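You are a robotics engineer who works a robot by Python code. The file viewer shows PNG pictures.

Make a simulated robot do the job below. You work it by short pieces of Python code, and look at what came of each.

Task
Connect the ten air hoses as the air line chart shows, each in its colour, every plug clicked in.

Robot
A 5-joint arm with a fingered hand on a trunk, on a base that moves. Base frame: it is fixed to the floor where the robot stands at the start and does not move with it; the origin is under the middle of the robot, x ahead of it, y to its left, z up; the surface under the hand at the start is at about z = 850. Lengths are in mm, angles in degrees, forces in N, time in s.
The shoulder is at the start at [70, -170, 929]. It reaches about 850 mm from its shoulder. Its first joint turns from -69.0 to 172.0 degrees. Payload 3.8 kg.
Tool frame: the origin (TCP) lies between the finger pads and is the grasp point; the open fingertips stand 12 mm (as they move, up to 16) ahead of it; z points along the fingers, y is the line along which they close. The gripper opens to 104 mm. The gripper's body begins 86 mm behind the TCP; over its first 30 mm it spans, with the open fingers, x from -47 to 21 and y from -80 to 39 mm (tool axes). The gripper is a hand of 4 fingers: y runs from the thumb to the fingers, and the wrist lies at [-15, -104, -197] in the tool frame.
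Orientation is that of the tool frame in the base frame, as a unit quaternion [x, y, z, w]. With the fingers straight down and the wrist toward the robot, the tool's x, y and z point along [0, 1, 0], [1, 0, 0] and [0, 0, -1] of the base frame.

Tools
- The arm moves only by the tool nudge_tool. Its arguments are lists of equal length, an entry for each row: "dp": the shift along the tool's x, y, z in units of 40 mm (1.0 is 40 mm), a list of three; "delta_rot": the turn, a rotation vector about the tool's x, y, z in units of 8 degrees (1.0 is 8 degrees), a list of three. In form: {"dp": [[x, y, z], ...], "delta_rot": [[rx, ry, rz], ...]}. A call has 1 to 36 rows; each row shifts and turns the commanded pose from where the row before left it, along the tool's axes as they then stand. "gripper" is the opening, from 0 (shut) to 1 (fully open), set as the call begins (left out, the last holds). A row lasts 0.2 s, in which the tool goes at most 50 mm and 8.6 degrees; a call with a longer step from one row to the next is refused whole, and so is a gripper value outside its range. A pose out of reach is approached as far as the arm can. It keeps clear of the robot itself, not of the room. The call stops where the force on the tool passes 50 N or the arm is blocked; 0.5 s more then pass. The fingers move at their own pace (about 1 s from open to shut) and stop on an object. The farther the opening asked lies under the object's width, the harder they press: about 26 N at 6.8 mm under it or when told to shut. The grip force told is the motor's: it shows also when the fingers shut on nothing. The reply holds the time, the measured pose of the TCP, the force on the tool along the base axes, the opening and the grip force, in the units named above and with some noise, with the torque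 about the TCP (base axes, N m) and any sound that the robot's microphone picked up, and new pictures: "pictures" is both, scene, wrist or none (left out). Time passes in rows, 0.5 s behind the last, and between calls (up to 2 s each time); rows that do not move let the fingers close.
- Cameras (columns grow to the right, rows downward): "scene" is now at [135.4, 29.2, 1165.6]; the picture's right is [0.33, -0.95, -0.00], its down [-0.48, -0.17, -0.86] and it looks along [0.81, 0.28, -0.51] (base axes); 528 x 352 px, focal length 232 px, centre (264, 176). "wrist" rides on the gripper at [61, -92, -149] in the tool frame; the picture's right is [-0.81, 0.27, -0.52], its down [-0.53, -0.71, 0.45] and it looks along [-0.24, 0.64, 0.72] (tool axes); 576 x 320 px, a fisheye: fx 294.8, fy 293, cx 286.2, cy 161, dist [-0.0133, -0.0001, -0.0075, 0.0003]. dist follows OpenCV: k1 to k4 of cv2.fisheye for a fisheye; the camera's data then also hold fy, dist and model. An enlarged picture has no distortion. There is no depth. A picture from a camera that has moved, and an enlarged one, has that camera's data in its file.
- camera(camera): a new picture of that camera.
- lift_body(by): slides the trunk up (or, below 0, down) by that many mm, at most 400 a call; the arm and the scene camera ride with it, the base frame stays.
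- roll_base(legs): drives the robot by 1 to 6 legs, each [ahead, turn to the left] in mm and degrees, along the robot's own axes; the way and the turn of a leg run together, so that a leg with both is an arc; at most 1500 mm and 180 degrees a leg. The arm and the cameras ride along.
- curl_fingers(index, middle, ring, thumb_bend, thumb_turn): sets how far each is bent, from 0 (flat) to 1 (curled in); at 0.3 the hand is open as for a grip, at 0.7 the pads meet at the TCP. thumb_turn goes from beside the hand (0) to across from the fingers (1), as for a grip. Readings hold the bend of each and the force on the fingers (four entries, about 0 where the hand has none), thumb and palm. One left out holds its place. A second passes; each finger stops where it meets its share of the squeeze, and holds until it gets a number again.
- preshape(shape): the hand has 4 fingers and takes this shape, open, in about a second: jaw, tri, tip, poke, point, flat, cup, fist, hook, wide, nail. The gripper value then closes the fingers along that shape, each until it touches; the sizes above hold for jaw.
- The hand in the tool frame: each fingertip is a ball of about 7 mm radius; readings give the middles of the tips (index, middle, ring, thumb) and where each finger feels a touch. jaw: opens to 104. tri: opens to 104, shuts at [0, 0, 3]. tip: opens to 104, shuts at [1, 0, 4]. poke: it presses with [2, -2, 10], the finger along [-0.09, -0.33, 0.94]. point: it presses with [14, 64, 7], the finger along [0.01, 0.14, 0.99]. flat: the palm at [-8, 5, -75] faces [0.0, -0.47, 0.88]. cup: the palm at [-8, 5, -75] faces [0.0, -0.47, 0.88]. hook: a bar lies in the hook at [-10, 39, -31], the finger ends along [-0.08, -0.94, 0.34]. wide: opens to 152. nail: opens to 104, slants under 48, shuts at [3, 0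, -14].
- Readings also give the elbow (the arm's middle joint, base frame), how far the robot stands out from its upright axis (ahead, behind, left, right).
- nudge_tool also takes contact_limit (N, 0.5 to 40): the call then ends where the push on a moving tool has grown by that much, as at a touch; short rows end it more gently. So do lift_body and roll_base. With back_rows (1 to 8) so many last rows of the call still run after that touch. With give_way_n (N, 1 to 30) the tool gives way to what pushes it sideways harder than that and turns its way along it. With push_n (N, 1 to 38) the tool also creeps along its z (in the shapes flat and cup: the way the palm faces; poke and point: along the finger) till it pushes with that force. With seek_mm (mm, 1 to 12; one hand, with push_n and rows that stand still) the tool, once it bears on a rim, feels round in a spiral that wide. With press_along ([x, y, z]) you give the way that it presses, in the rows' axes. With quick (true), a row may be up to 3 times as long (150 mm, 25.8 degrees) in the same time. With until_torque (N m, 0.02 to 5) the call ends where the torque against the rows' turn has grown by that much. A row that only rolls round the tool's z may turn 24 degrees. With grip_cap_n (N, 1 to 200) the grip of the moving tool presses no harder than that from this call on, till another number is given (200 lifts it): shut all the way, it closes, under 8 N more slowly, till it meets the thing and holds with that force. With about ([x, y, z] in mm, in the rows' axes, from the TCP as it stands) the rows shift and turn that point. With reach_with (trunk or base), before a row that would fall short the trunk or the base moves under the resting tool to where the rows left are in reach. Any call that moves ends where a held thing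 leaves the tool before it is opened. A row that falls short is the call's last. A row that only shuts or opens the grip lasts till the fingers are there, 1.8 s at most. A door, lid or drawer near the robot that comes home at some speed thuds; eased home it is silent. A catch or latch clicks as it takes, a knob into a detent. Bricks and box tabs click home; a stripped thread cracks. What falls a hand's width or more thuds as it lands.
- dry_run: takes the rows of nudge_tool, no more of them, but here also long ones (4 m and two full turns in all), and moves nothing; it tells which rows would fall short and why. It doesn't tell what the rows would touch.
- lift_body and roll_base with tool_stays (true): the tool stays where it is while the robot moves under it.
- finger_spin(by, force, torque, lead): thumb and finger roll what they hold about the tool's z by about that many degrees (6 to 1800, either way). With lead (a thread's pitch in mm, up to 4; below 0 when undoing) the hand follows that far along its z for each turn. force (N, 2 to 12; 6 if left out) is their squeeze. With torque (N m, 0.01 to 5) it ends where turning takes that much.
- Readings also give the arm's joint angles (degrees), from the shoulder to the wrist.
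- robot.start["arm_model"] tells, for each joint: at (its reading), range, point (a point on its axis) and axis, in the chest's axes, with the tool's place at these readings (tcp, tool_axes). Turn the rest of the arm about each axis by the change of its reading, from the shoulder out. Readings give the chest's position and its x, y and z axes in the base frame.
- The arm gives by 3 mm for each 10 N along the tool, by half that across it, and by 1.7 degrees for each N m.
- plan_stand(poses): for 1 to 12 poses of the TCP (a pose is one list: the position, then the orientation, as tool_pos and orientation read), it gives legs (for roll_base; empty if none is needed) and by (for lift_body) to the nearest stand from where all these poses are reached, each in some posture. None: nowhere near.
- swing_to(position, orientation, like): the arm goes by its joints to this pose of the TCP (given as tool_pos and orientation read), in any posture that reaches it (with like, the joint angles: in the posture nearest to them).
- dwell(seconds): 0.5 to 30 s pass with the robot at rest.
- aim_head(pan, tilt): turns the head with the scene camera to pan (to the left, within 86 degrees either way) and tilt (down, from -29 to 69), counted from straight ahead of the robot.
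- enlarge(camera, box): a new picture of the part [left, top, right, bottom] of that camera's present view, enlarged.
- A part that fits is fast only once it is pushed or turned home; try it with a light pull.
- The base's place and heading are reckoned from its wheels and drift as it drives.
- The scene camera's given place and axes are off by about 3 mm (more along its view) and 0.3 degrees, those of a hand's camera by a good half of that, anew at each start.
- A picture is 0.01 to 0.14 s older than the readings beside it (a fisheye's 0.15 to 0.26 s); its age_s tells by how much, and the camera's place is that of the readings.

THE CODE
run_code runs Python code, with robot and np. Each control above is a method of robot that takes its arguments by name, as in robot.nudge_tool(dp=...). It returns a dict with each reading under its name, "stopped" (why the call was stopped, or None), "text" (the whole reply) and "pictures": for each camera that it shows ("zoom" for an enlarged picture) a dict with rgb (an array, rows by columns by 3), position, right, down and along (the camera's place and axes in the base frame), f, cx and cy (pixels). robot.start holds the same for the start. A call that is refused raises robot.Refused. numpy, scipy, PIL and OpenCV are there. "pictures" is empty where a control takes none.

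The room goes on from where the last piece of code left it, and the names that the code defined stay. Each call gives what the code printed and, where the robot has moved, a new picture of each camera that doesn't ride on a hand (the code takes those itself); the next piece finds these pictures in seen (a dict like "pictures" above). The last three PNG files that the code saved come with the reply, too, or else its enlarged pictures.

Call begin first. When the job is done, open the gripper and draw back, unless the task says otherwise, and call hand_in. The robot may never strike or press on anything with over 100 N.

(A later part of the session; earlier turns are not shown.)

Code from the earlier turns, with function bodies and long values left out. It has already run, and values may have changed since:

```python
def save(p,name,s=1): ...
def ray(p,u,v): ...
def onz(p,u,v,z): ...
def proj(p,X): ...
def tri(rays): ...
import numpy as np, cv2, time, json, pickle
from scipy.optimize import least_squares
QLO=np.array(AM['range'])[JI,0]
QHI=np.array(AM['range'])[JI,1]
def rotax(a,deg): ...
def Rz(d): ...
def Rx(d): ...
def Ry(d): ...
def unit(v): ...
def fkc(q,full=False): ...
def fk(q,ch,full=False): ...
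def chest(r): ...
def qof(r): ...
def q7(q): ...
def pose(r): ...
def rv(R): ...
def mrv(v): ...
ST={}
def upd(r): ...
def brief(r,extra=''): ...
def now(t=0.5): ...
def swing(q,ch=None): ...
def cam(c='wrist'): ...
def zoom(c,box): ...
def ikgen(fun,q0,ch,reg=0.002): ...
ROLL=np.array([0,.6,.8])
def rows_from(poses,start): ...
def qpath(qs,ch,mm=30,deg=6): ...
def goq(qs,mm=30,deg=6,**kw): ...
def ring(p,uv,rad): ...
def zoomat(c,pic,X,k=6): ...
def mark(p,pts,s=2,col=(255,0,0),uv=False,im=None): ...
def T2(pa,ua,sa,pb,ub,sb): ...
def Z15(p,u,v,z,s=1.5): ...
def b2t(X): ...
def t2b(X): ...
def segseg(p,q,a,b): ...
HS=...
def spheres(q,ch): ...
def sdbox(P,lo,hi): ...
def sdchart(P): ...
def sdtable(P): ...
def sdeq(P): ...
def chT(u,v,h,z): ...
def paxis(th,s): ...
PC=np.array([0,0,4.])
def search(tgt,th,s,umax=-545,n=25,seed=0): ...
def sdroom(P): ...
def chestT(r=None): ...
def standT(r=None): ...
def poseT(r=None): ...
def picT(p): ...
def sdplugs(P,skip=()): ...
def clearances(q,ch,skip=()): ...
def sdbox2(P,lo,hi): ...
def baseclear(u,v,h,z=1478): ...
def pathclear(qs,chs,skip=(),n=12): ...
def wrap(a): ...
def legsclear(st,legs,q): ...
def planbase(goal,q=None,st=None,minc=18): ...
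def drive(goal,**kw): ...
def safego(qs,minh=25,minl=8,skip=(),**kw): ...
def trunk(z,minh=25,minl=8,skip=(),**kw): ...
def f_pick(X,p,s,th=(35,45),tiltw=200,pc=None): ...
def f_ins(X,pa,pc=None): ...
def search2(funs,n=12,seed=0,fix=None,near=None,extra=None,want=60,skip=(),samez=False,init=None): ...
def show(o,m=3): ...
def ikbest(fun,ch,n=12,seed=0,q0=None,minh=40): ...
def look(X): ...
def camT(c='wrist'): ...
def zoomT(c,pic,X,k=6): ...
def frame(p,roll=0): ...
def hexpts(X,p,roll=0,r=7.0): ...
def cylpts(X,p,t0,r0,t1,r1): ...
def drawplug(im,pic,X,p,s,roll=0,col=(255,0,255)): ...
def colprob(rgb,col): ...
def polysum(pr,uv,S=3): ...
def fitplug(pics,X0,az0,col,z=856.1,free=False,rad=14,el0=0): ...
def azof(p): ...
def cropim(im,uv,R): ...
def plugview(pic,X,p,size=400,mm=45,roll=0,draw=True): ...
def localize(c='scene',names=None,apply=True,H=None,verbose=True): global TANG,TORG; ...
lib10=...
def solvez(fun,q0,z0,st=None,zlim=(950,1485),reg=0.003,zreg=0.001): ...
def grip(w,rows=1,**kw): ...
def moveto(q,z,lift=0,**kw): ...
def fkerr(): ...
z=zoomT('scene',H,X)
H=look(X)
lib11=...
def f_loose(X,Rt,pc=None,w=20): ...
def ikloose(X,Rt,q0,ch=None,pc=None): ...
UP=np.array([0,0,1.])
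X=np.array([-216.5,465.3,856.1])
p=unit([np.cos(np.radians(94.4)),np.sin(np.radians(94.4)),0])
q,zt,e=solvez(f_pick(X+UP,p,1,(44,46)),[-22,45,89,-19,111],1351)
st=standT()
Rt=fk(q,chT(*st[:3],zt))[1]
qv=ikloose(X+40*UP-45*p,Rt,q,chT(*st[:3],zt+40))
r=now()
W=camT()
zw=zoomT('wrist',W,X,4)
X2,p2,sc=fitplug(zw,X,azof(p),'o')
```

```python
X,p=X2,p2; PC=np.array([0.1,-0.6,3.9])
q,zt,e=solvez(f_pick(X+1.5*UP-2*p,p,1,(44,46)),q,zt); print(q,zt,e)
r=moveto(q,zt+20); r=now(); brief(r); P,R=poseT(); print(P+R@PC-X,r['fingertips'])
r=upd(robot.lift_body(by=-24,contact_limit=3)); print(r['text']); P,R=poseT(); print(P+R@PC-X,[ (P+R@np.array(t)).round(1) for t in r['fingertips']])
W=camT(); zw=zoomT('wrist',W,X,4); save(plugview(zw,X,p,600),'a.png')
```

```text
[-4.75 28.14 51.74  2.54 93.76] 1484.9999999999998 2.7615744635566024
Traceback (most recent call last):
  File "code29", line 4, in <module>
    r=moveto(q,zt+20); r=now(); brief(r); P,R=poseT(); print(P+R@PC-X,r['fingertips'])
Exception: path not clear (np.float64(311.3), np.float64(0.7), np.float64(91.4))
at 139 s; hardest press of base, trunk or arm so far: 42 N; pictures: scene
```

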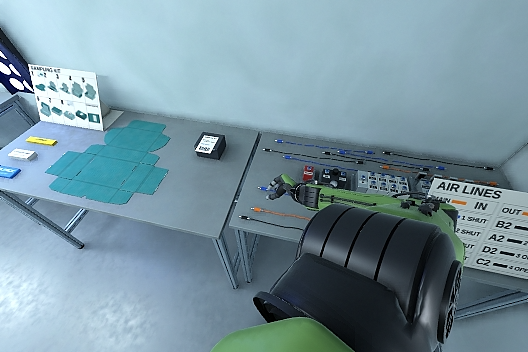

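```python
lib12=r'''
def pickinfo(R,p,s):
    pt=R.T@p; return dict(th=round(float(np.degrees(np.arctan2(s*pt[0],pt[2]))),1),yaw=round(float(np.degrees(np.arcsin(pt[1]))),1),tilt=round(float(np.degrees(np.arcsin(R[2,1]))),1))
def f_pick2(X,p,s,th=45,pc=None):
    p=unit(p)
    def f(P,R):
        pt=R.T@p; t=np.degrees(np.arctan2(s*pt[0],pt[2]))
        return np.r_[P+R@(PC if pc is None else pc)-X,0.1*np.degrees(pt[1]),0.15*np.degrees(R[2,1]),0.07*(t-th)]
    return f
'''
open('lib12.py','w').write(lib12); exec(lib12)
st=standT(); print(st,poseT()[0])
for dh in (0,-2,-4):
    q,e=ikgen(f_pick2(X+1.5*UP-2*p,p,1),[-21,44,88,-18,110],chT(st[0],st[1],st[2]+dh,1358)); print(dh,q,e,pickinfo(fk(q,chT(st[0],st[1],st[2]+dh,1358))[1],p,1))
q,e=ikgen(f_pick2(X+1.5*UP-2*p,p,1),[-21,44,88,-18,110],chT(*st[:3],1358)); zt=1358
r=moveto(q,zt+20); r=now(); brief(r); P,R=poseT(); print(P+R@PC-X,r['fingertips'],pickinfo(R,p,1))
r=upd(robot.lift_body(by=-24,contact_limit=3)); print(r['text']); P,R=poseT(); print(P+R@PC-X,[ (P+R@np.array(t)).round(1) for t in r['fingertips']])
W=camT(); zw=zoomT('wrist',W,X,4); save(plugview(zw,X,p,600),'a.png')
```

```text
[-810.64  260.89   63.96 1486.  ] [-212.05  420.1   987.6 ]
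0 [-21.16  43.64  89.98 -22.62 111.14] 0.23383333411972754 {'th': 46.9, 'yaw': 1.3, 'tilt': -1.0}
-2 [-18.57  40.64  89.33 -21.98 107.56] 0.055192632157827104 {'th': 45.4, 'yaw': 0.3, 'tilt': -0.2}
-4 [-16.09  37.66  88.89 -21.96 103.97] 0.11483282213494085 {'th': 44.3, 'yaw': -0.8, 'tilt': 0.5}
t=142.1 pos=[250.4, 755.0, 881.4] q=[-21.4  43.8  90.2 -22.4 111.2] F=[0.24, 0.07, 0.02] w=31.7 ff=0.1 stop=None 
[-0.62 -2.37 22.54] [[0.1, 22.4, 3.4], [-10.0, -3.5, -47.3], [-24.7, -6.5, -56.3], [-0.4, -23.0, 1.8]] {'th': 46.7, 'yaw': 1.6, 'tilt': -0.9}
time_s: 144.1
tool_pos: [250.8, 754.7, 862.3]
orientation: [0.615, 0.697, 0.238, -0.282]
force: [-0.2, -0.2, 0.8]
ft_torque: [0.01, -0.05, -0.02]
width: 28.8
finger_force: 0.1
shape: tip
bend: [0.58, 0.93, 0.95, 0.59, 1.0]
finger forces: [1.2, 0.1, 0.0, 0.0, 0.0, 0.0]
fingertips: [[0.1, 22.4, 3.4], [-10.0, -3.5, -47.3], [-24.7, -6.5, -56.3], [-0.4, -23.0, 1.8]]
touch: [[-5.0, 23.3, 12.2], -, -, -]
joint angles: [-21.2, 43.6, 0.0, 89.8, 0.0, -22.1, 110.9]
elbow: [60.0, 365.4, 1121.8]
trunk travel left (down, up): [-813.0, 127.0]
robot x, y, heading: [-321.6, 497.2, 69.4]
stands out: [466.0, 272.0, 309.0, 521.0]
chest position: [-322.1, 500.6, 1360.5]
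chest axes: [[0.3557, 0.9346, 0.0001], [-0.9346, 0.3557, 0.0003], [0.0002, -0.0002, 1.0]]
head pan, tilt: [-51.0, 50.1]
hardest press of base, trunk or arm so far: 42 N
stops so far: 1
stopped: the force on the tool changed by as much as was asked; the commanded pose is now the measured one
[-0.25 -2.71  3.44] [array([-193.9,  465.2,  859.6]), array([-217.7,  422.1,  889.9]), array([-220. ,  405.2,  886.4]), array([-239.2,  462. ,  861.1])]
at 144 s; hardest press of base, trunk or arm so far: 42 N; pictures: scene, a.png
```

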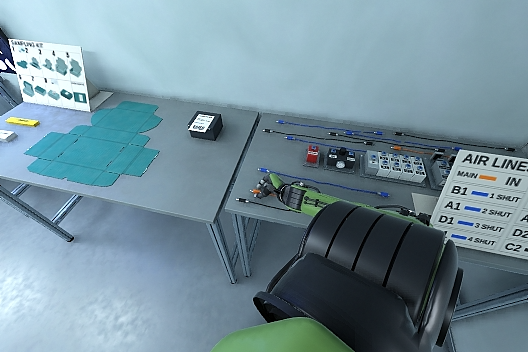

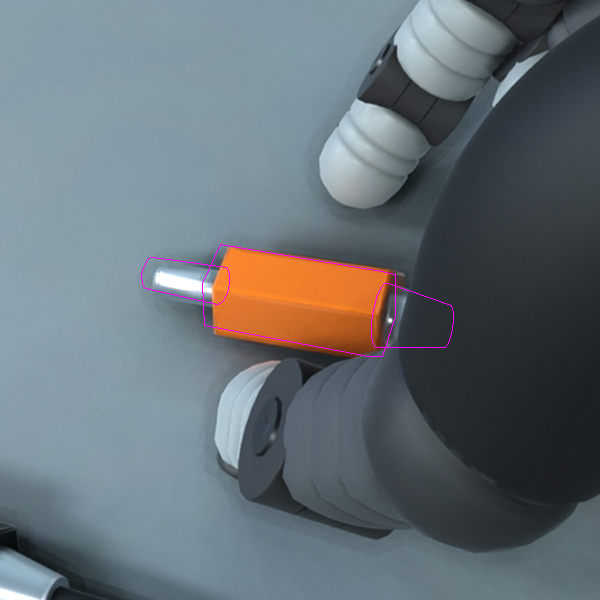

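```python
lib13=r'''
def f_pick2(X,p,s,th=45,pc=None,tilt=4):
    p=unit(p)
    def f(P,R):
        pt=R.T@p; t=np.degrees(np.arctan2(s*pt[0],pt[2]))
        return np.r_[P+R@(PC if pc is None else pc)-X,0.1*np.degrees(pt[1]),0.15*(np.degrees(R[2,1])-tilt),0.07*(t-th)]
    return f
def hand(r=None):
    r=r or ST['r']; print('w',r['width'],'ff',r['finger_force'],r['finger forces'],'tips',r['fingertips'][0],r['fingertips'][3],'touch',r.get('touch'),'F',r.get('mean force',r['force']),r['stopped'] or '')
'''
open('lib13.py','w').write(lib13); exec(lib13)
r=upd(robot.lift_body(by=4))
r=grip(22,3); hand()
q,e=ikgen(f_pick2(X+7*UP-1*p,p,1),qof(r),chestT()); r=goq(q); r=now(); P,R=poseT(); print(P+R@PC-X,pickinfo(R,p,1))
r=upd(robot.lift_body(by=-8,contact_limit=3)); hand(); P,R=poseT(); print(P+R@PC-X,[ (P+R@np.array(t)).round(1) for t in r['fingertips']])
r=grip(0,6); hand(); P,R=poseT(); print(P+R@PC-X,[ (P+R@np.array(t)).round(1) for t in r['fingertips']])
W=camT(); zw=zoomT('wrist',W,X,4); a=plugview(zw,X,p,500)
r=upd(robot.lift_body(by=25)); hand(); P,R=poseT()
W=camT(); zw=zoomT('wrist',W,P,4); b=plugview(zw,P+R@PC,R@paxis(45,1),500)
save(np.hstack([a,b]),'a.png')
```

```text
w 19.9 ff 0.1 [0.0, 0.0, 0.0, 0.0, 0.0, 0.0] tips [0.1, 17.8, 4.2] [0.6, -18.9, 3.8] touch None F [0.14, -0.2, -0.04] 
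[ 0.3  -0.4   8.98] {'th': 49.5, 'yaw': 3.5, 'tilt': 1.2}
w 20.1 ff 0.1 [0.1, 0.1, 0.0, 0.1, 0.8, 0.1] tips [0.1, 17.8, 4.2] [1.1, -19.0, 2.6] touch [None, None, None, [-4.9, -20.2, 11.0]] F [0.6, -0.4, 0.9] the force on the tool changed by as much as was asked; the commanded pose is now the measured one
[ 0.03 -0.16  3.49] [array([-198.3,  468.7,  859.8]), array([-217.4,  426. ,  891.8]), array([-219.1,  408.9,  889. ]), array([-235. ,  465.8,  860.8])]
w 7.5 ff 26.4 [21.5, 0.0, 0.0, 0.0, 20.2, 0.1] tips [1.5, 4.8, 2.9] [0.9, -7.3, 1.2] touch [[0.5, 4.5, 6.7], None, None, [0.6, -7.5, 4.7]] F [-0.15, 0.12, 2.25] 
[0.54 1.09 4.79] [array([-210.8,  469.3,  862.7]), array([-214.8,  420.7,  901.4]), array([-217.1,  404.2,  897.7]), array([-222.8,  466.8,  863.3])]
w 7.5 ff 11.3 [6.2, 0.0, 0.0, 0.1, 6.9, 0.0] tips [1.4, 4.4, 2.0] [1.7, -7.8, 1.1] touch [[-2.7, 2.4, 7.5], None, None, [-2.3, -8.2, 7.8]] F [-0.4, 0.4, -0.9]
at 152 s; hardest press of base, trunk or arm so far: 42 N; pictures: scene, a.png
```

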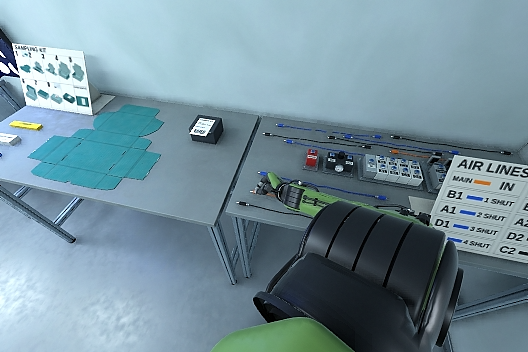

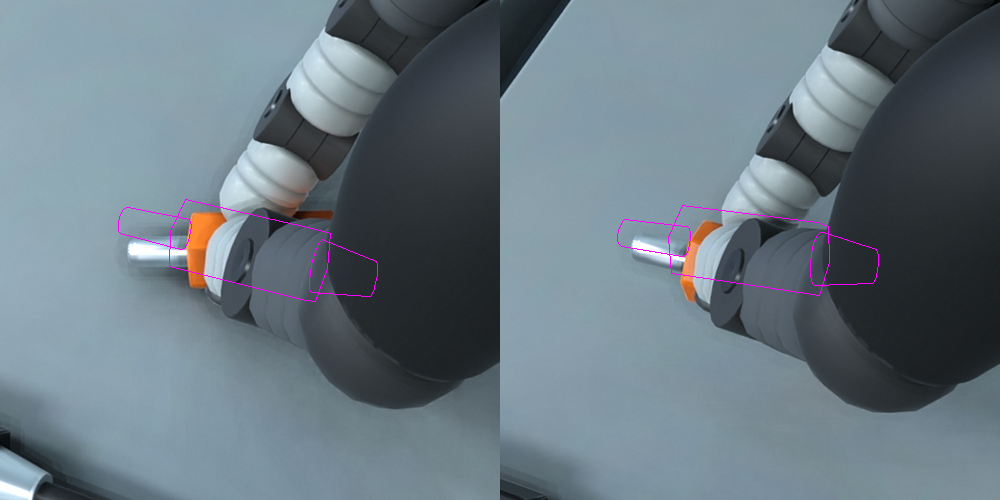

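```python
r=now(1); print(r['text'])
r=upd(robot.lift_body(by=40)); hand(); P,R=poseT()
H=look(P); z=zoomT('scene',H,P); a=plugview(z,P+R@PC,R@paxis(45,1),500,mm=60,draw=False)
W=camT(); zw=zoomT('wrist',W,P,4); b=plugview(zw,P+R@PC,R@paxis(45,1),500)
save(np.hstack([a,b]),'a.png'); save(W,'b.png',1.5)
```

```text
time_s: 152.7
tool_pos: [250.5, 758.3, 886.7]
orientation: [0.604, 0.718, 0.232, -0.257]
force: [-0.6, 0.3, 0.1]
mean force: [-0.09, -0.08, -0.34]
ft_torque: [-0.03, -0.03, 0.0]
width: 3.4
finger_force: 11.8
shape: tip
bend: [0.71, 1.0, 1.0, 0.68, 1.0]
finger forces: [6.6, 0.0, 0.1, 0.1, 7.3, 0.0]
fingertips: [[1.5, 2.7, 2.1], [-8.6, -1.7, -59.8], [-25.1, -3.7, -65.4], [1.2, -7.9, 1.8]]
touch: [[-3.1, 2.9, 7.9], -, -, [-2.5, -7.7, 8.2]]
joint angles: [-20.9, 43.8, 0.0, 91.0, 0.0, -24.2, 107.2]
elbow: [61.3, 365.5, 1140.9]
trunk travel left (down, up): [-837.0, 103.0]
robot x, y, heading: [-321.6, 497.2, 69.4]
stands out: [460.0, 272.0, 309.0, 519.0]
chest position: [-322.4, 501.0, 1381.9]
chest axes: [[0.3557, 0.9346, 0.0], [-0.9346, 0.3557, 0.0003], [0.0003, -0.0001, 1.0]]
head pan, tilt: [-51.0, 50.1]
hardest press of base, trunk or arm so far: 42 N
stops so far: 1
w 3.4 ff 12.1 [6.6, 0.1, 0.1, 0.1, 7.3, 0.1] tips [1.5, 2.7, 2.1] [1.2, -7.9, 1.8] touch [[-3.0, 2.5, 9.5], None, None, [-2.9, -6.9, 7.5]] F [-0.8, 0.0, -0.1]
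at 155 s; hardest press of base, trunk or arm so far: 42 N; pictures: scene, a.png, b.png
```

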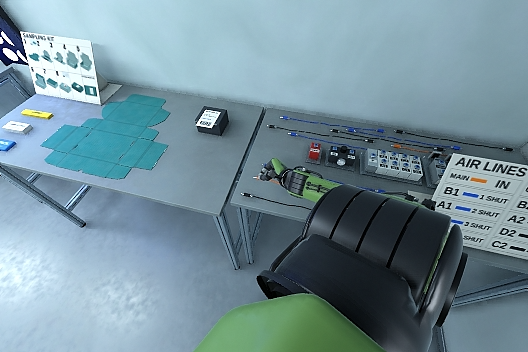

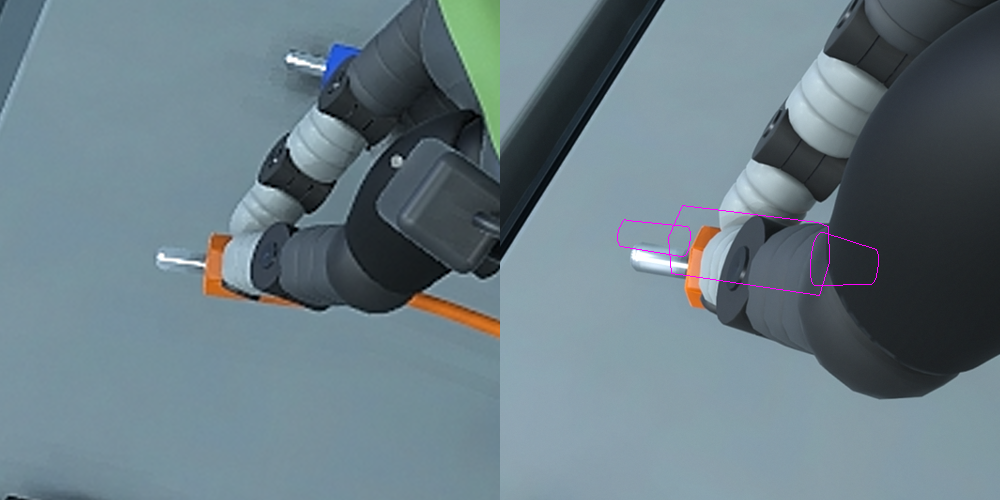

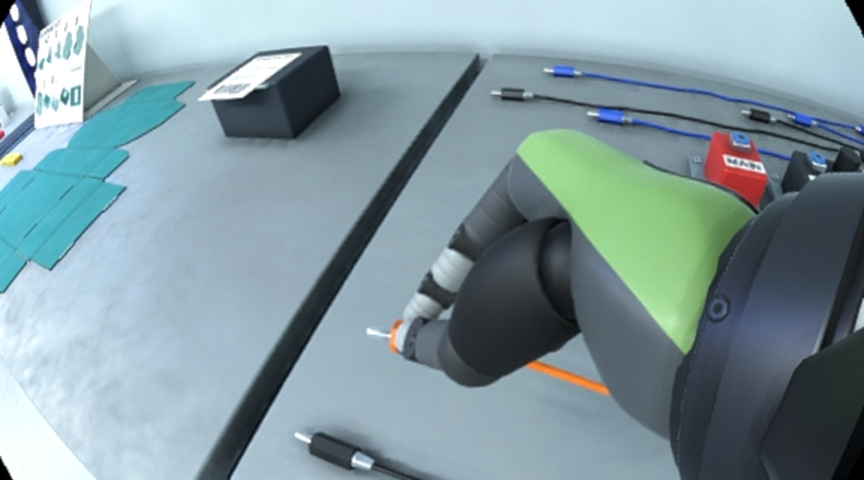

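```python
r=upd(robot.lift_body(by=-55)); r=upd(robot.lift_body(by=-15,contact_limit=2.5)); hand(); P,R=poseT(); print(P+R@PC-X)
r=grip(26,4); hand()
r=upd(robot.lift_body(by=35))
r=upd(robot.preshape(shape='nail')); hand()
for w in (40,30,24,18,12,6,0):
    r=grip(w,4); hand()
r=grip(26,4)
P,R=poseT(); qv=ikloose(X+40*UP-45*p,R,qof(r)); r=safego(qv); r=now()
W=camT(); zw=zoomT('wrist',W,X,4); X2,p2,sc=fitplug(zw,X,azof(p),'o'); print(X2,azof(p2),sc)
save(np.hstack([cv2.resize(W['rgb'],(720,400)),plugview(zw,X2,p2)]),'a.png')
```

```text
w 3.9 ff 13.0 [0.0, 0.0, 0.0, 0.1, 0.0, 0.0] tips [8.7, 0.1, 1.8] [1.3, -5.7, 0.5] touch None F [-0.2, 0.2, -0.7] the force on the tool changed by as much as was asked; the commanded pose is now the measured one
[0.36 0.1  8.68]
w 26.8 ff 0.1 [0.1, 0.0, 0.0, 0.0, 0.1, 0.0] tips [0.5, 20.8, 4.3] [-0.2, -22.2, 3.9] touch None F [-0.33, 0.37, 1.86] 
w 97.6 ff 0.1 [0.0, 0.0, 0.0, 0.0, 0.1, 0.0] tips [1.0, 57.7, 2.7] [-0.1, -59.6, 1.4] touch None F [-0.4, -0.3, -0.2] 
w 40.2 ff 0.0 [0.0, 0.0, 0.0, 0.0, 0.0, 0.0] tips [2.1, 27.1, -13.7] [0.8, -27.7, -15.2] touch None F [-0.1, -0.15, 0.13] 
w 30.2 ff 0.1 [0.1, 0.0, 0.0, 0.0, 0.0, 0.0] tips [1.6, 21.7, -14.2] [2.1, -23.4, -14.9] touch None F [0.12, 0.03, -0.01] 
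w 23.4 ff 0.1 [0.0, 0.1, 0.0, 0.0, 0.0, 0.0] tips [1.9, 19.1, -13.2] [2.8, -19.3, -14.8] touch None F [0.17, -0.1, -0.11] 
w 18.1 ff 0.1 [0.0, 0.0, 0.0, 0.0, 0.0, 0.1] tips [3.7, 16.6, -14.2] [1.7, -17.4, -15.6] touch None F [0.16, -0.04, -0.13] 
w 11.4 ff 0.0 [0.0, 0.0, 0.1, 0.0, 0.1, 0.0] tips [2.5, 14.1, -12.9] [2.7, -14.6, -14.6] touch None F [0.19, 0.16, 0.11] 
w 6.5 ff 0.0 [0.0, 0.0, 0.0, 0.0, 0.1, 0.0] tips [2.5, 10.5, -13.9] [2.4, -10.3, -14.9] touch None F [-0.13, -0.28, -0.06] 
w 0.0 ff 26.2 [0.0, 0.0, 0.0, 0.0, 0.0, 0.0] tips [3.8, 4.1, -13.0] [2.1, -4.4, -16.4] touch None F [-0.14, 0.17, 0.04] 
[-207.65  470.45  856.1 ] 92.92691219527619 145.85802195475753
at 174 s; hardest press of base, trunk or arm so far: 42 N; pictures: scene, a.png
```

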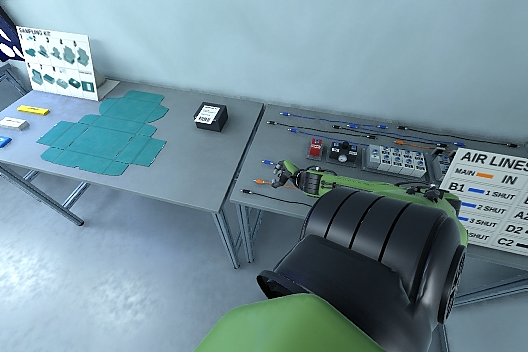

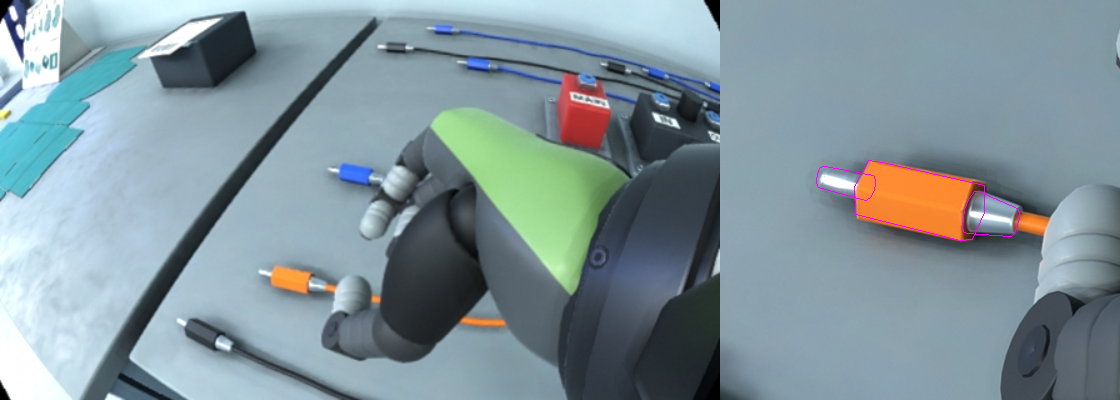

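```python
lib14=r'''
def viewplug(X,p,col,back=45,up=40,Rt=None,k=4):
    r=ST['r']; Rt=poseT()[1] if Rt is None else Rt
    qv=ikloose(X+up*UP-back*p,Rt,qof(r)); safego(qv,minl=3); now()
    W=camT(); zw=zoomT('wrist',W,X,k); X2,p2,sc=fitplug(zw,X,azof(p),col); print('plug',X2,round(azof(p2),1),round(sc))
    return X2,p2,sc,zw
def down_to(X,p,s,th=45,tilt=4,back=1,**kw):
    q,e=ikgen(f_pick2(X+16*UP-back*p,p,s,th,tilt=tilt),qof(ST['r']),chestT()); safego(q,minl=2,**kw); now(); P,R=poseT(); print('above',P+R@PC-X,pickinfo(R,p,s))
    r=upd(robot.lift_body(by=-18,contact_limit=2.5)); hand(); P,R=poseT(); print('down',P+R@PC-X)
def still(n=1,**kw): return upd(robot.nudge_tool(dp=[[0,0,0]]*n,delta_rot=[[0,0,0]]*n,**kw))
def handview(pa,size=450,mm=45,head=True,X=None,draw=True):
    P,R=poseT(); X=P+R@PC if X is None else X
    W=camT(); zw=zoomT('wrist',W,X,4); b=plugview(zw,X,R@pa,size,mm,draw=draw); ST['zw']=zw
    if not head: return b
    H=look(X); z=zoomT('scene',H,X); ST['zh']=z
    return np.hstack([b,plugview(z,X,R@pa,size,mm,draw=draw)])
'''
open('lib14.py','w').write(lib14); exec(lib14)
X,p=X2,p2
r=upd(robot.preshape(shape='tip')); grip(22,5); hand()
down_to(X,p,1)
P,R=poseT(); dn=(R.T@[0,0,-1]).tolist()
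r=still(8,gripper=0,grip_cap_n=6,push_n=3,press_along=dn); hand(); P,R=poseT(); print(P+R@PC-X)
a=handview(paxis(45,1),head=False)
r=upd(robot.lift_body(by=25)); hand()
b=handview(paxis(45,1))
save(np.hstack([a,b]),'a.png')
```

```text
w 20.5 ff 0.1 [0.0, 0.0, 0.1, 0.1, 0.0, 0.1] tips [0.0, 17.6, 3.7] [0.0, -18.9, 3.3] touch None F [-0.04, 0.09, -0.03] 
above [ 0.4   1.04 15.5 ] {'th': 46.6, 'yaw': 2.6, 'tilt': 2.7}
w 20.7 ff 0.0 [0.0, 0.0, 0.0, 0.1, 0.7, 0.1] tips [0.0, 17.6, 3.7] [1.5, -19.1, 2.7] touch [None, None, None, [-5.0, -19.6, 10.9]] F [0.4, -0.2, 1.0] the force on the tool changed by as much as was asked; the commanded pose is now the measured one
down [ 0.39 -0.27  3.5 ]
w 9.3 ff 6.0 [5.4, 0.1, 0.1, 0.1, 5.3, 0.1] tips [0.5, 10.7, 4.1] [0.4, -11.6, 3.1] touch [[0.5, 5.9, 5.3], None, None, [-1.6, -5.7, 5.1]] F [0.07, -0.19, 3.06] 
[1.11 0.98 4.21]
w 0.0 ff 3.5 [0.1, 0.0, 0.0, 0.0, 0.0, 0.0] tips [1.1, 6.0, 4.4] [0.1, -7.1, 3.4] touch None F [0.4, 0.1, 0.0] the held thing left the tool; the commanded pose is now the measured one
at 186 s; hardest press of base, trunk or arm so far: 42 N; pictures: scene, a.png
```

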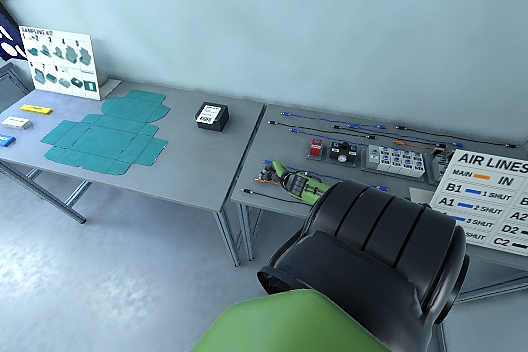

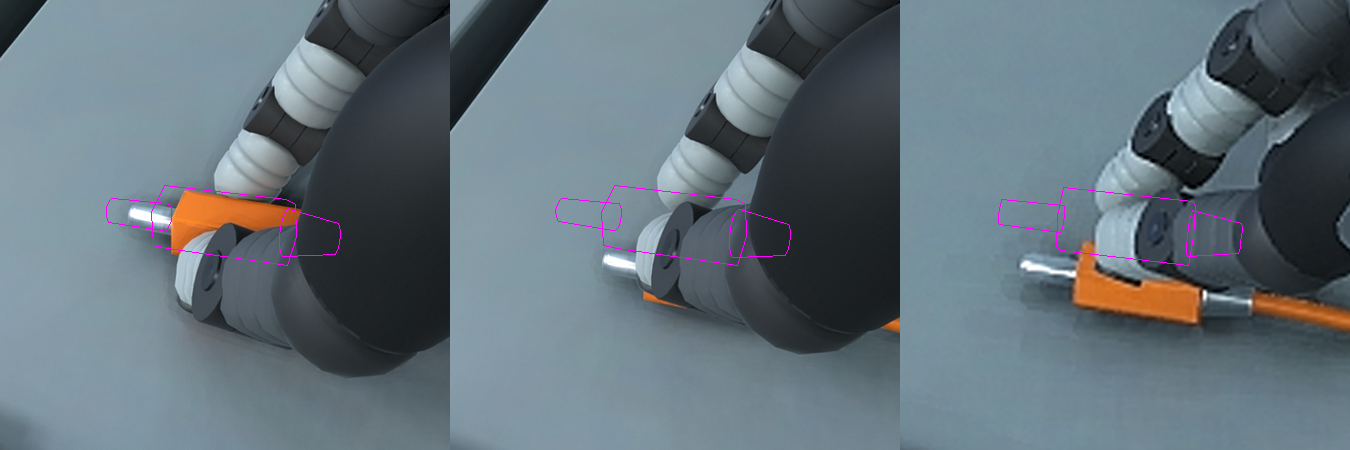

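```python
r=upd(robot.lift_body(by=30)); r=upd(robot.preshape(shape='nail')); r=grip(24,6,grip_cap_n=200); hand(); print(r['fingertips'])
PC=np.array([2.6,-0.3,-14.3])
st=standT()
for dh in (-6,-10,-14,-18):
    ch=chT(st[0],st[1],st[2]+dh,1358); q,e=ikgen(f_pick2(X+3*UP,p,1,th=63,tilt=0),qof(r),ch); print(dh,q,e,pickinfo(fk(q,ch)[1],p,1),clearances(q,ch)[1][11:16])
```

```text
w 24.7 ff 0.0 [0.0, 0.0, 0.0, 0.0, 0.0, 0.1] tips [2.7, 18.7, -14.2] [2.3, -19.9, -14.7] touch None F [0.07, -0.05, 0.05] 
[[2.7, 18.7, -14.2], [-8.8, -4.0, -46.1], [-24.8, -6.6, -55.4], [2.3, -19.9, -14.7]]
-6 [ -4.21  29.49  89.38 -47.3   79.37] 0.5583941277283254 {'th': 64.8, 'yaw': -3.8, 'tilt': 2.6} [ 7.38  8.89  6.84 11.43 27.15]
-10 [  0.65  24.36  87.75 -49.43  70.74] 0.5203169259244593 {'th': 66.2, 'yaw': -3.5, 'tilt': 2.1} [ 7.45  9.25  7.53 12.39 28.12]
-14 [  4.7   19.56  85.72 -50.15  63.35] 0.45708125767302243 {'th': 66.6, 'yaw': -3.0, 'tilt': 1.5} [ 7.25  9.32  7.62 12.75 28.3 ]
-18 [  8.15  14.97  83.41 -50.03  56.85] 0.38507353463212235 {'th': 66.5, 'yaw': -2.5, 'tilt': 1.1} [ 6.95  9.24  7.37 12.73 28.02]
at 191 s; hardest press of base, trunk or arm so far: 42 N; pictures: scene
```

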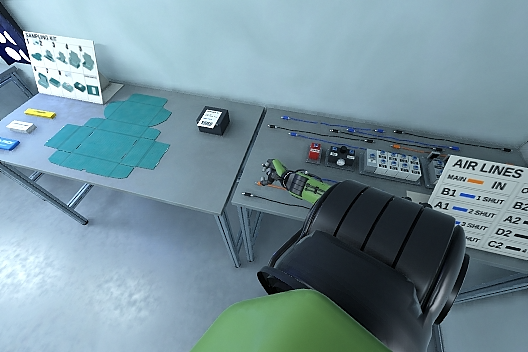

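```python
r=trunk(1385); ch=chT(*st[:3],1358)
q,e=ikgen(f_pick2(X+3*UP,p,1,th=60,tilt=0),qof(r),ch); Rt=fk(q,ch)[1]; print(q,pickinfo(Rt,p,1))
X,p,sc,zw=viewplug(X,p,'o',Rt=Rt); assert sc>110
down_to(X,p,1,th=60,tilt=0,back=0)
P,R=poseT(); dn=(R.T@[0,0,-1]).tolist()
r=still(8,gripper=0,grip_cap_n=5,push_n=3,press_along=dn); hand(); P,R=poseT(); print(P+R@PC-X); pa=R.T@p
a=handview(pa,head=False)
r=upd(robot.lift_body(by=20)); hand(); r=now(1); hand()
b=handview(pa)
save(np.hstack([a,b]),'a.png')
```

```text
Traceback (most recent call last):
  File "code36", line 2, in <module>
    r=trunk(1385); ch=chT(*st[:3],1358)
Exception: trunk path not clear (np.float64(296.0), np.float64(-3.0), np.float64(84.1))
at 191 s; hardest press of base, trunk or arm so far: 42 N; pictures: none, as the robot has not moved
```

```python
print(standT(),poseT()[0],qof(ST['r'])); print(clearances(qof(ST['r']),chestT())[1])
```

```text
[-809.2   261.26   63.96 1440.  ] [-205.55  468.41  913.7 ] [-16.2  39.   79.3 -12.6 101.7]
[ 53.68  52.03  63.39  80.88  97.91 114.43  64.83  76.44  86.56 101.68 115.62  68.3   69.4   61.23  65.41  76.61  89.85 100.56 119.21 100.27 118.58 188.87
 185.66 298.65 273.13 248.17 223.93 200.61 178.5  158.01 139.12 602.09 557.58 513.09 468.66 424.27 379.96 335.74 291.65]
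at 191 s; hardest press of base, trunk or arm so far: 42 N; pictures: none, as the robot has not moved
```

```python
ch=chT(*st[:3],1400)
q,e=ikgen(f_pick2(X+3*UP,p,1,th=60,tilt=0),qof(ST['r']),ch); Rt=fk(q,ch)[1]; print(q,pickinfo(Rt,p,1))
X,p,sc,zw=viewplug(X,p,'o',Rt=Rt); assert sc>110; print(standT())
down_to(X,p,1,th=60,tilt=0,back=0); print(standT())
P,R=poseT(); dn=(R.T@[0,0,-1]).tolist()
r=still(8,gripper=0,grip_cap_n=5,push_n=3,press_along=dn); hand(); P,R=poseT(); print(P+R@PC-X,standT()); pa=R.T@p
a=handview(pa,head=False)
r=upd(robot.lift_body(by=20)); hand(); r=now(1); hand()
b=handview(pa)
save(np.hstack([a,b]),'a.png')
```

```text
[-10.4   33.91  80.27 -31.35  91.15] {'th': 59.5, 'yaw': -1.9, 'tilt': 1.5}
plug [-201.31  469.57  856.1 ] 94.0 157
[-809.3   261.27   63.96 1440.  ]
Traceback (most recent call last):
  File "code38", line 5, in <module>
    down_to(X,p,1,th=60,tilt=0,back=0); print(standT())
    ~~~~~~~^^^^^^^^^^^^^^^^^^^^^^^^^^^
Exception: path not clear (np.float64(319.6), np.float64(-2.9), np.float64(116.7))
at 193 s; hardest press of base, trunk or arm so far: 42 N; pictures: scene, 204_zoom.png
```

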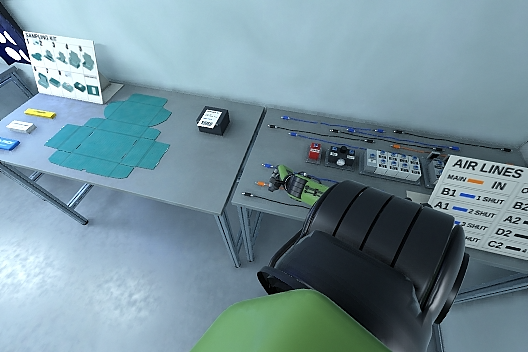

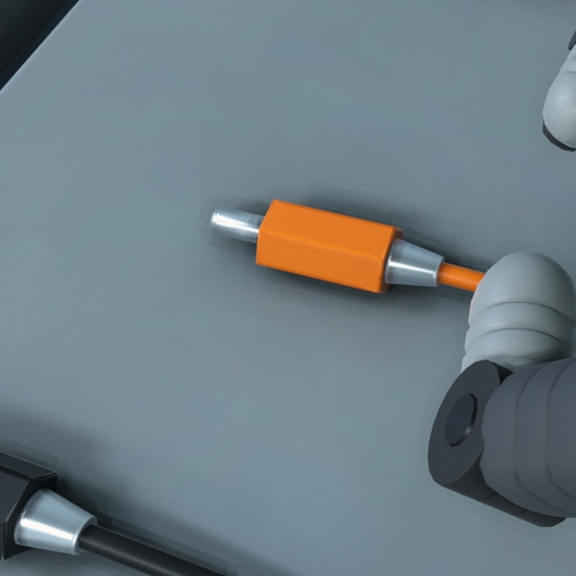

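```python
HS_TIP=HS.copy(); HS_NAIL=HS.copy()
HS_NAIL[0]=[2.6,16,-14,7.2]; HS_NAIL[1]=[2.4,-17,-14.7,7.5]; HS_NAIL[2]=[2,32,-20,7.5]; HS_NAIL[3]=[2,42,-40,8.5]; HS_NAIL[6]=[2,-38,-24,9.5]; HS_NAIL[7]=[2,-41,-40,10]; HS_NAIL[8]=[2,-42,-56,12]; HS_NAIL[9]=[4,-34,-80,18]
HS=HS_NAIL
down_to(X,p,1,th=60,tilt=0,back=0); print(standT())
P,R=poseT(); dn=(R.T@[0,0,-1]).tolist()
r=still(8,gripper=0,grip_cap_n=5,push_n=3,press_along=dn); hand(); P,R=poseT(); print(P+R@PC-X,standT()); pa=R.T@p
a=handview(pa,head=False)
r=upd(robot.lift_body(by=20)); hand(); r=now(1); hand()
b=handview(pa)
save(np.hstack([a,b]),'a.png')
```

```text
above [-0.86 -0.56 16.95] {'th': 59.8, 'yaw': -2.4, 'tilt': 1.6}
w 24.7 ff 0.1 [0.1, 0.0, 0.0, 0.1, 1.0, 0.0] tips [2.7, 18.7, -14.2] [2.3, -19.9, -14.7] touch [None, None, None, [-2.0, -21.8, -7.7]] F [-1.2, 0.6, 0.1] the force on the tool changed by as much as was asked; the commanded pose is now the measured one
down [-0.05  1.    2.26]
[-810.2   260.24   63.96 1428.7 ]
w 9.9 ff 4.8 [5.3, 0.1, 0.1, 0.0, 6.3, 0.0] tips [3.0, 11.5, -14.5] [2.9, -14.3, -14.4] touch [[2.5, 6.3, -12.5], None, None, [1.4, -9.2, -12.4]] F [-0.91, -0.08, 2.92] 
[-0.08  0.68  2.25] [-811.12  261.13   63.96 1429.2 ]
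w 9.1 ff 2.6 [2.5, 0.0, 0.0, 0.0, 2.6, 0.0] tips [4.0, 11.2, -13.4] [3.2, -12.6, -15.5] touch [[4.3, 5.6, -9.9], None, None, [5.1, -8.3, -9.4]] F [-0.5, -0.2, 0.7] 
w 9.1 ff 3.7 [2.5, 0.0, 0.1, 0.0, 2.5, 0.0] tips [4.0, 11.2, -13.4] [3.2, -12.6, -15.5] touch [[3.8, 5.4, -9.9], None, None, [4.3, -8.0, -10.0]] F [-0.31, 0.02, -0.12]
at 202 s; hardest press of base, trunk or arm so far: 42 N; pictures: scene, a.png
```

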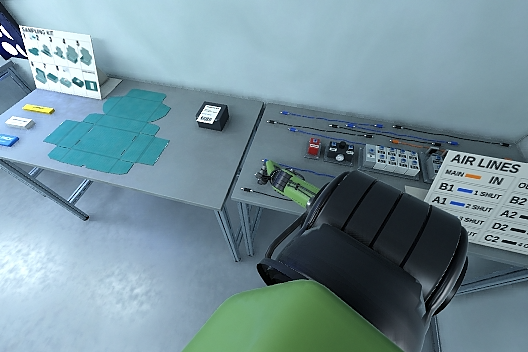

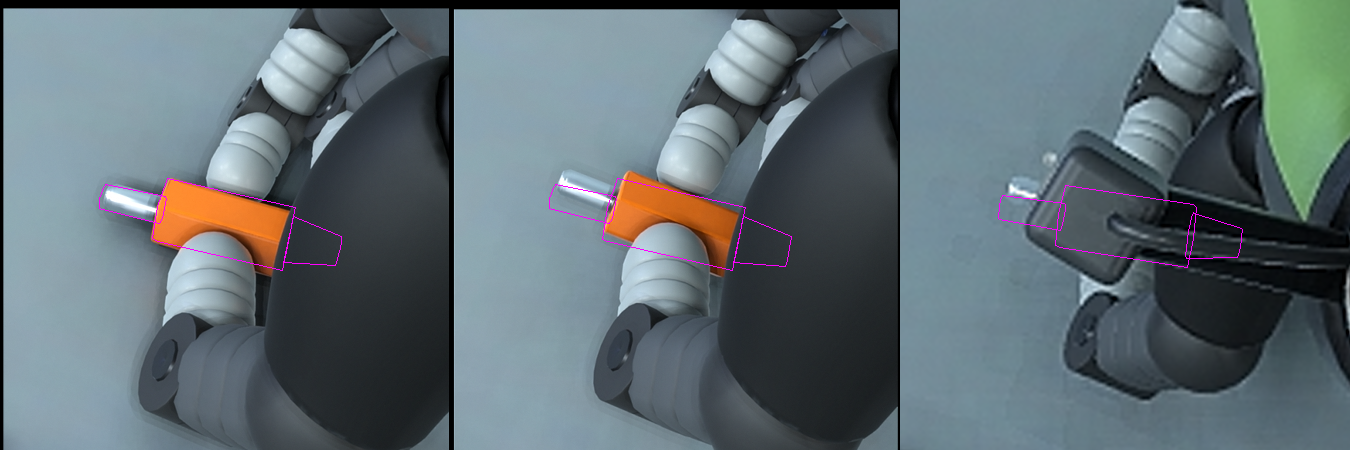

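```python
ims=[]
for cap in (10,16,200):
    r=still(6,gripper=0,grip_cap_n=cap); hand(); ims.append(handview(pa,head=False))
r=now(2); hand()
save(np.hstack(ims),'a.png')
```

```text
w 7.9 ff 4.7 [4.4, 0.0, 0.1, 0.0, 4.2, 0.1] tips [2.7, 9.4, -13.3] [3.2, -14.2, -15.7] touch [[3.1, 4.5, -8.6], None, None, [4.6, -8.2, -9.6]] F [-0.1, 0.01, -0.07] 
w 6.4 ff 7.4 [6.6, 0.0, 0.1, 0.0, 6.6, 0.0] tips [2.7, 9.4, -13.3] [3.2, -14.2, -15.7] touch [[2.9, 5.5, -8.4], None, None, [4.0, -9.0, -9.8]] F [0.02, -0.01, 0.19] 
w 6.0 ff 12.0 [11.3, 0.0, 0.1, 0.0, 11.4, 0.0] tips [2.7, 9.4, -13.3] [2.7, -12.4, -14.8] touch [[3.1, 4.4, -8.3], None, None, [3.5, -8.5, -9.5]] F [-0.11, -0.02, 0.08] 
w 6.0 ff 11.4 [11.3, 0.1, 0.1, 0.1, 11.4, 0.0] tips [2.7, 9.4, -13.3] [2.7, -12.4, -14.8] touch [[2.5, 5.5, -7.6], None, None, [2.4, -8.2, -10.1]] F [-0.21, -0.05, -0.06]
at 208 s; hardest press of base, trunk or arm so far: 42 N; pictures: scene, a.png
```

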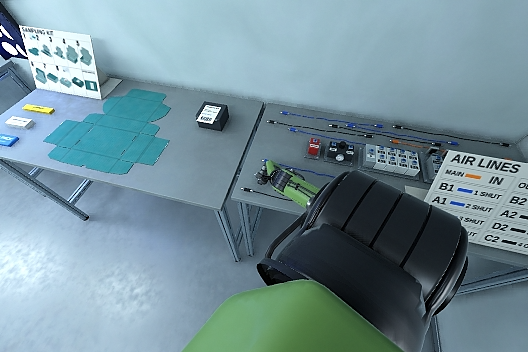

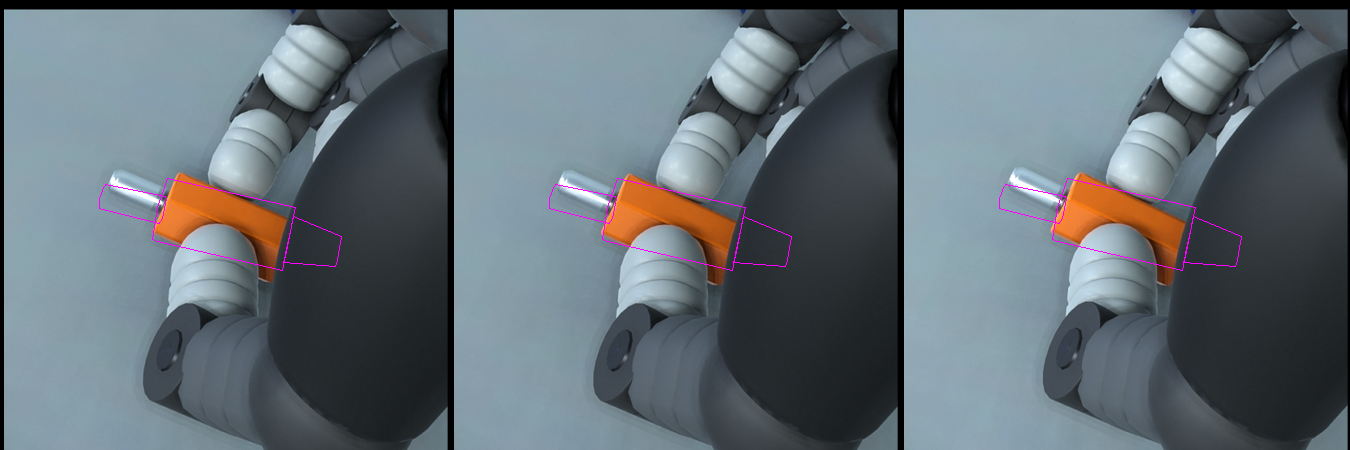

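```python
P,R=poseT(); q=ikloose(P+R@PC+[0,-50,110],R,qof(ST['r'])); r=safego(q,mm=15); hand(); r=now(); P,R=poseT(); print(P,standT(),qof(r))
H=look(P-[0,100,50]); z=zoomT('scene',H,P-[0,130,60],3); save(z,'a.png',2)
save(handview(pa,size=500),'b.png'); save(camT(),'c.png',1.5)
```

```text
w 6.0 ff 11.8 [11.6, 0.1, 0.1, 0.0, 11.3, 0.1] tips [3.1, 8.6, -13.0] [2.7, -12.4, -14.8] touch [[1.9, 5.7, -9.1], None, None, [3.4, -9.0, -10.3]] F [0.1, -0.2, -0.4] 
[-201.59  423.57  971.1 ] [-810.03  261.03   63.96 1447.6 ] [-26.6  52.3  98.7 -37.3 111.9]
at 214 s; hardest press of base, trunk or arm so far: 42 N; pictures: scene, a.png, b.png, c.png
```

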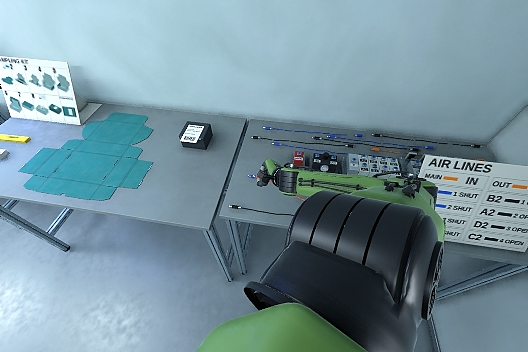

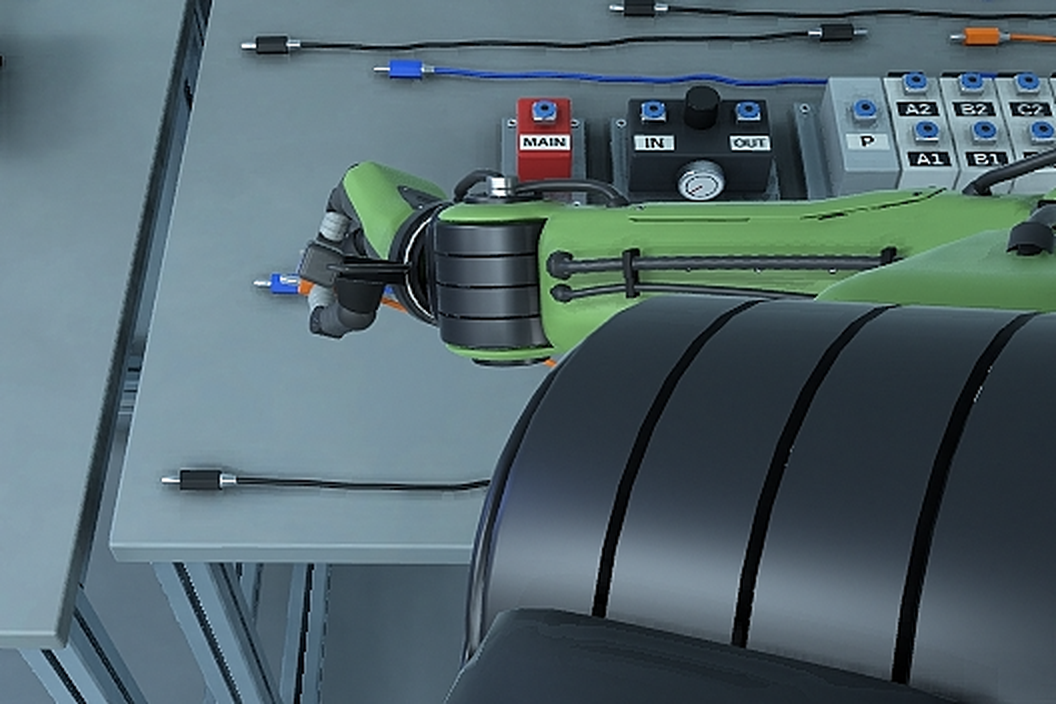

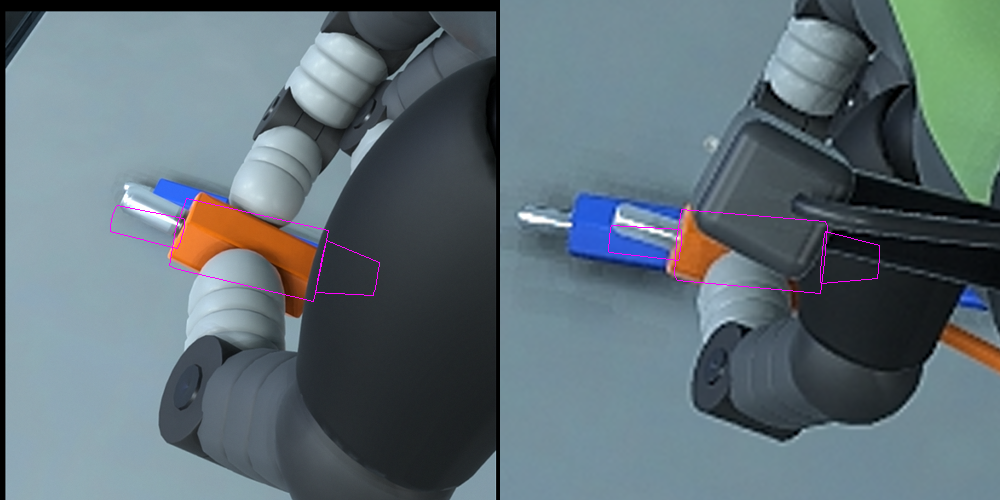

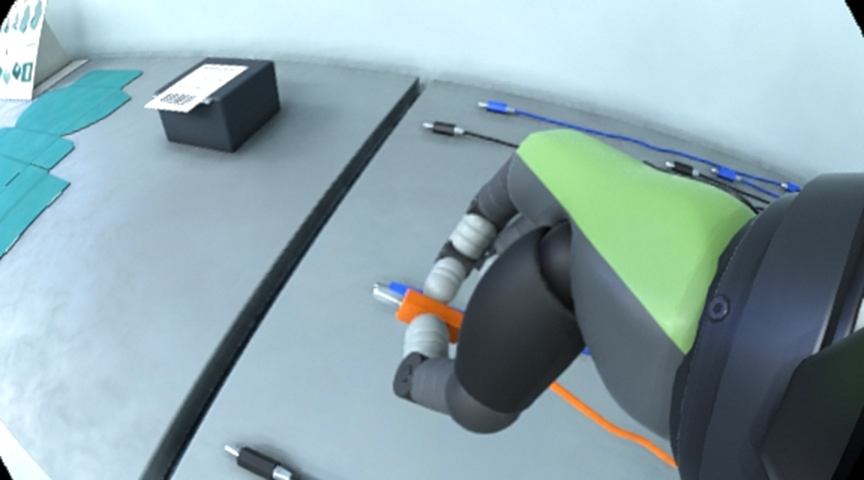

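```python
ch=chestT(); pa=paxis(80,1)
q=ikbest(f_ins(np.array([-150,330,1010.]),pa),ch); print(q,fk(q,ch)[1]@ROLL,pathclear([qof(ST['r']),q],ch))
r=safego(q,mm=15,deg=4); hand(); r=now(); P,R=poseT()
H=look(P-[0,100,50]); z=zoomT('scene',H,P-[0,130,30],2.6); save(z,'a.png',2)
save(handview(pa,size=500),'b.png')
```

```text
[-23.3   53.38  50.03  63.93 -35.86] [ 0.12  0.98 -0.14] (np.float64(186.9), np.float64(93.0), np.float64(157.1))
w 5.4 ff 11.6 [12.2, 0.0, 0.0, 0.1, 12.2, 0.0] tips [3.7, 9.1, -12.9] [3.5, -13.6, -13.9] touch [[2.3, 4.9, -7.1], None, None, [3.5, -7.9, -10.2]] F [-0.2, -0.7, -0.1]
at 225 s; hardest press of base, trunk or arm so far: 42 N; pictures: scene, a.png, b.png
```

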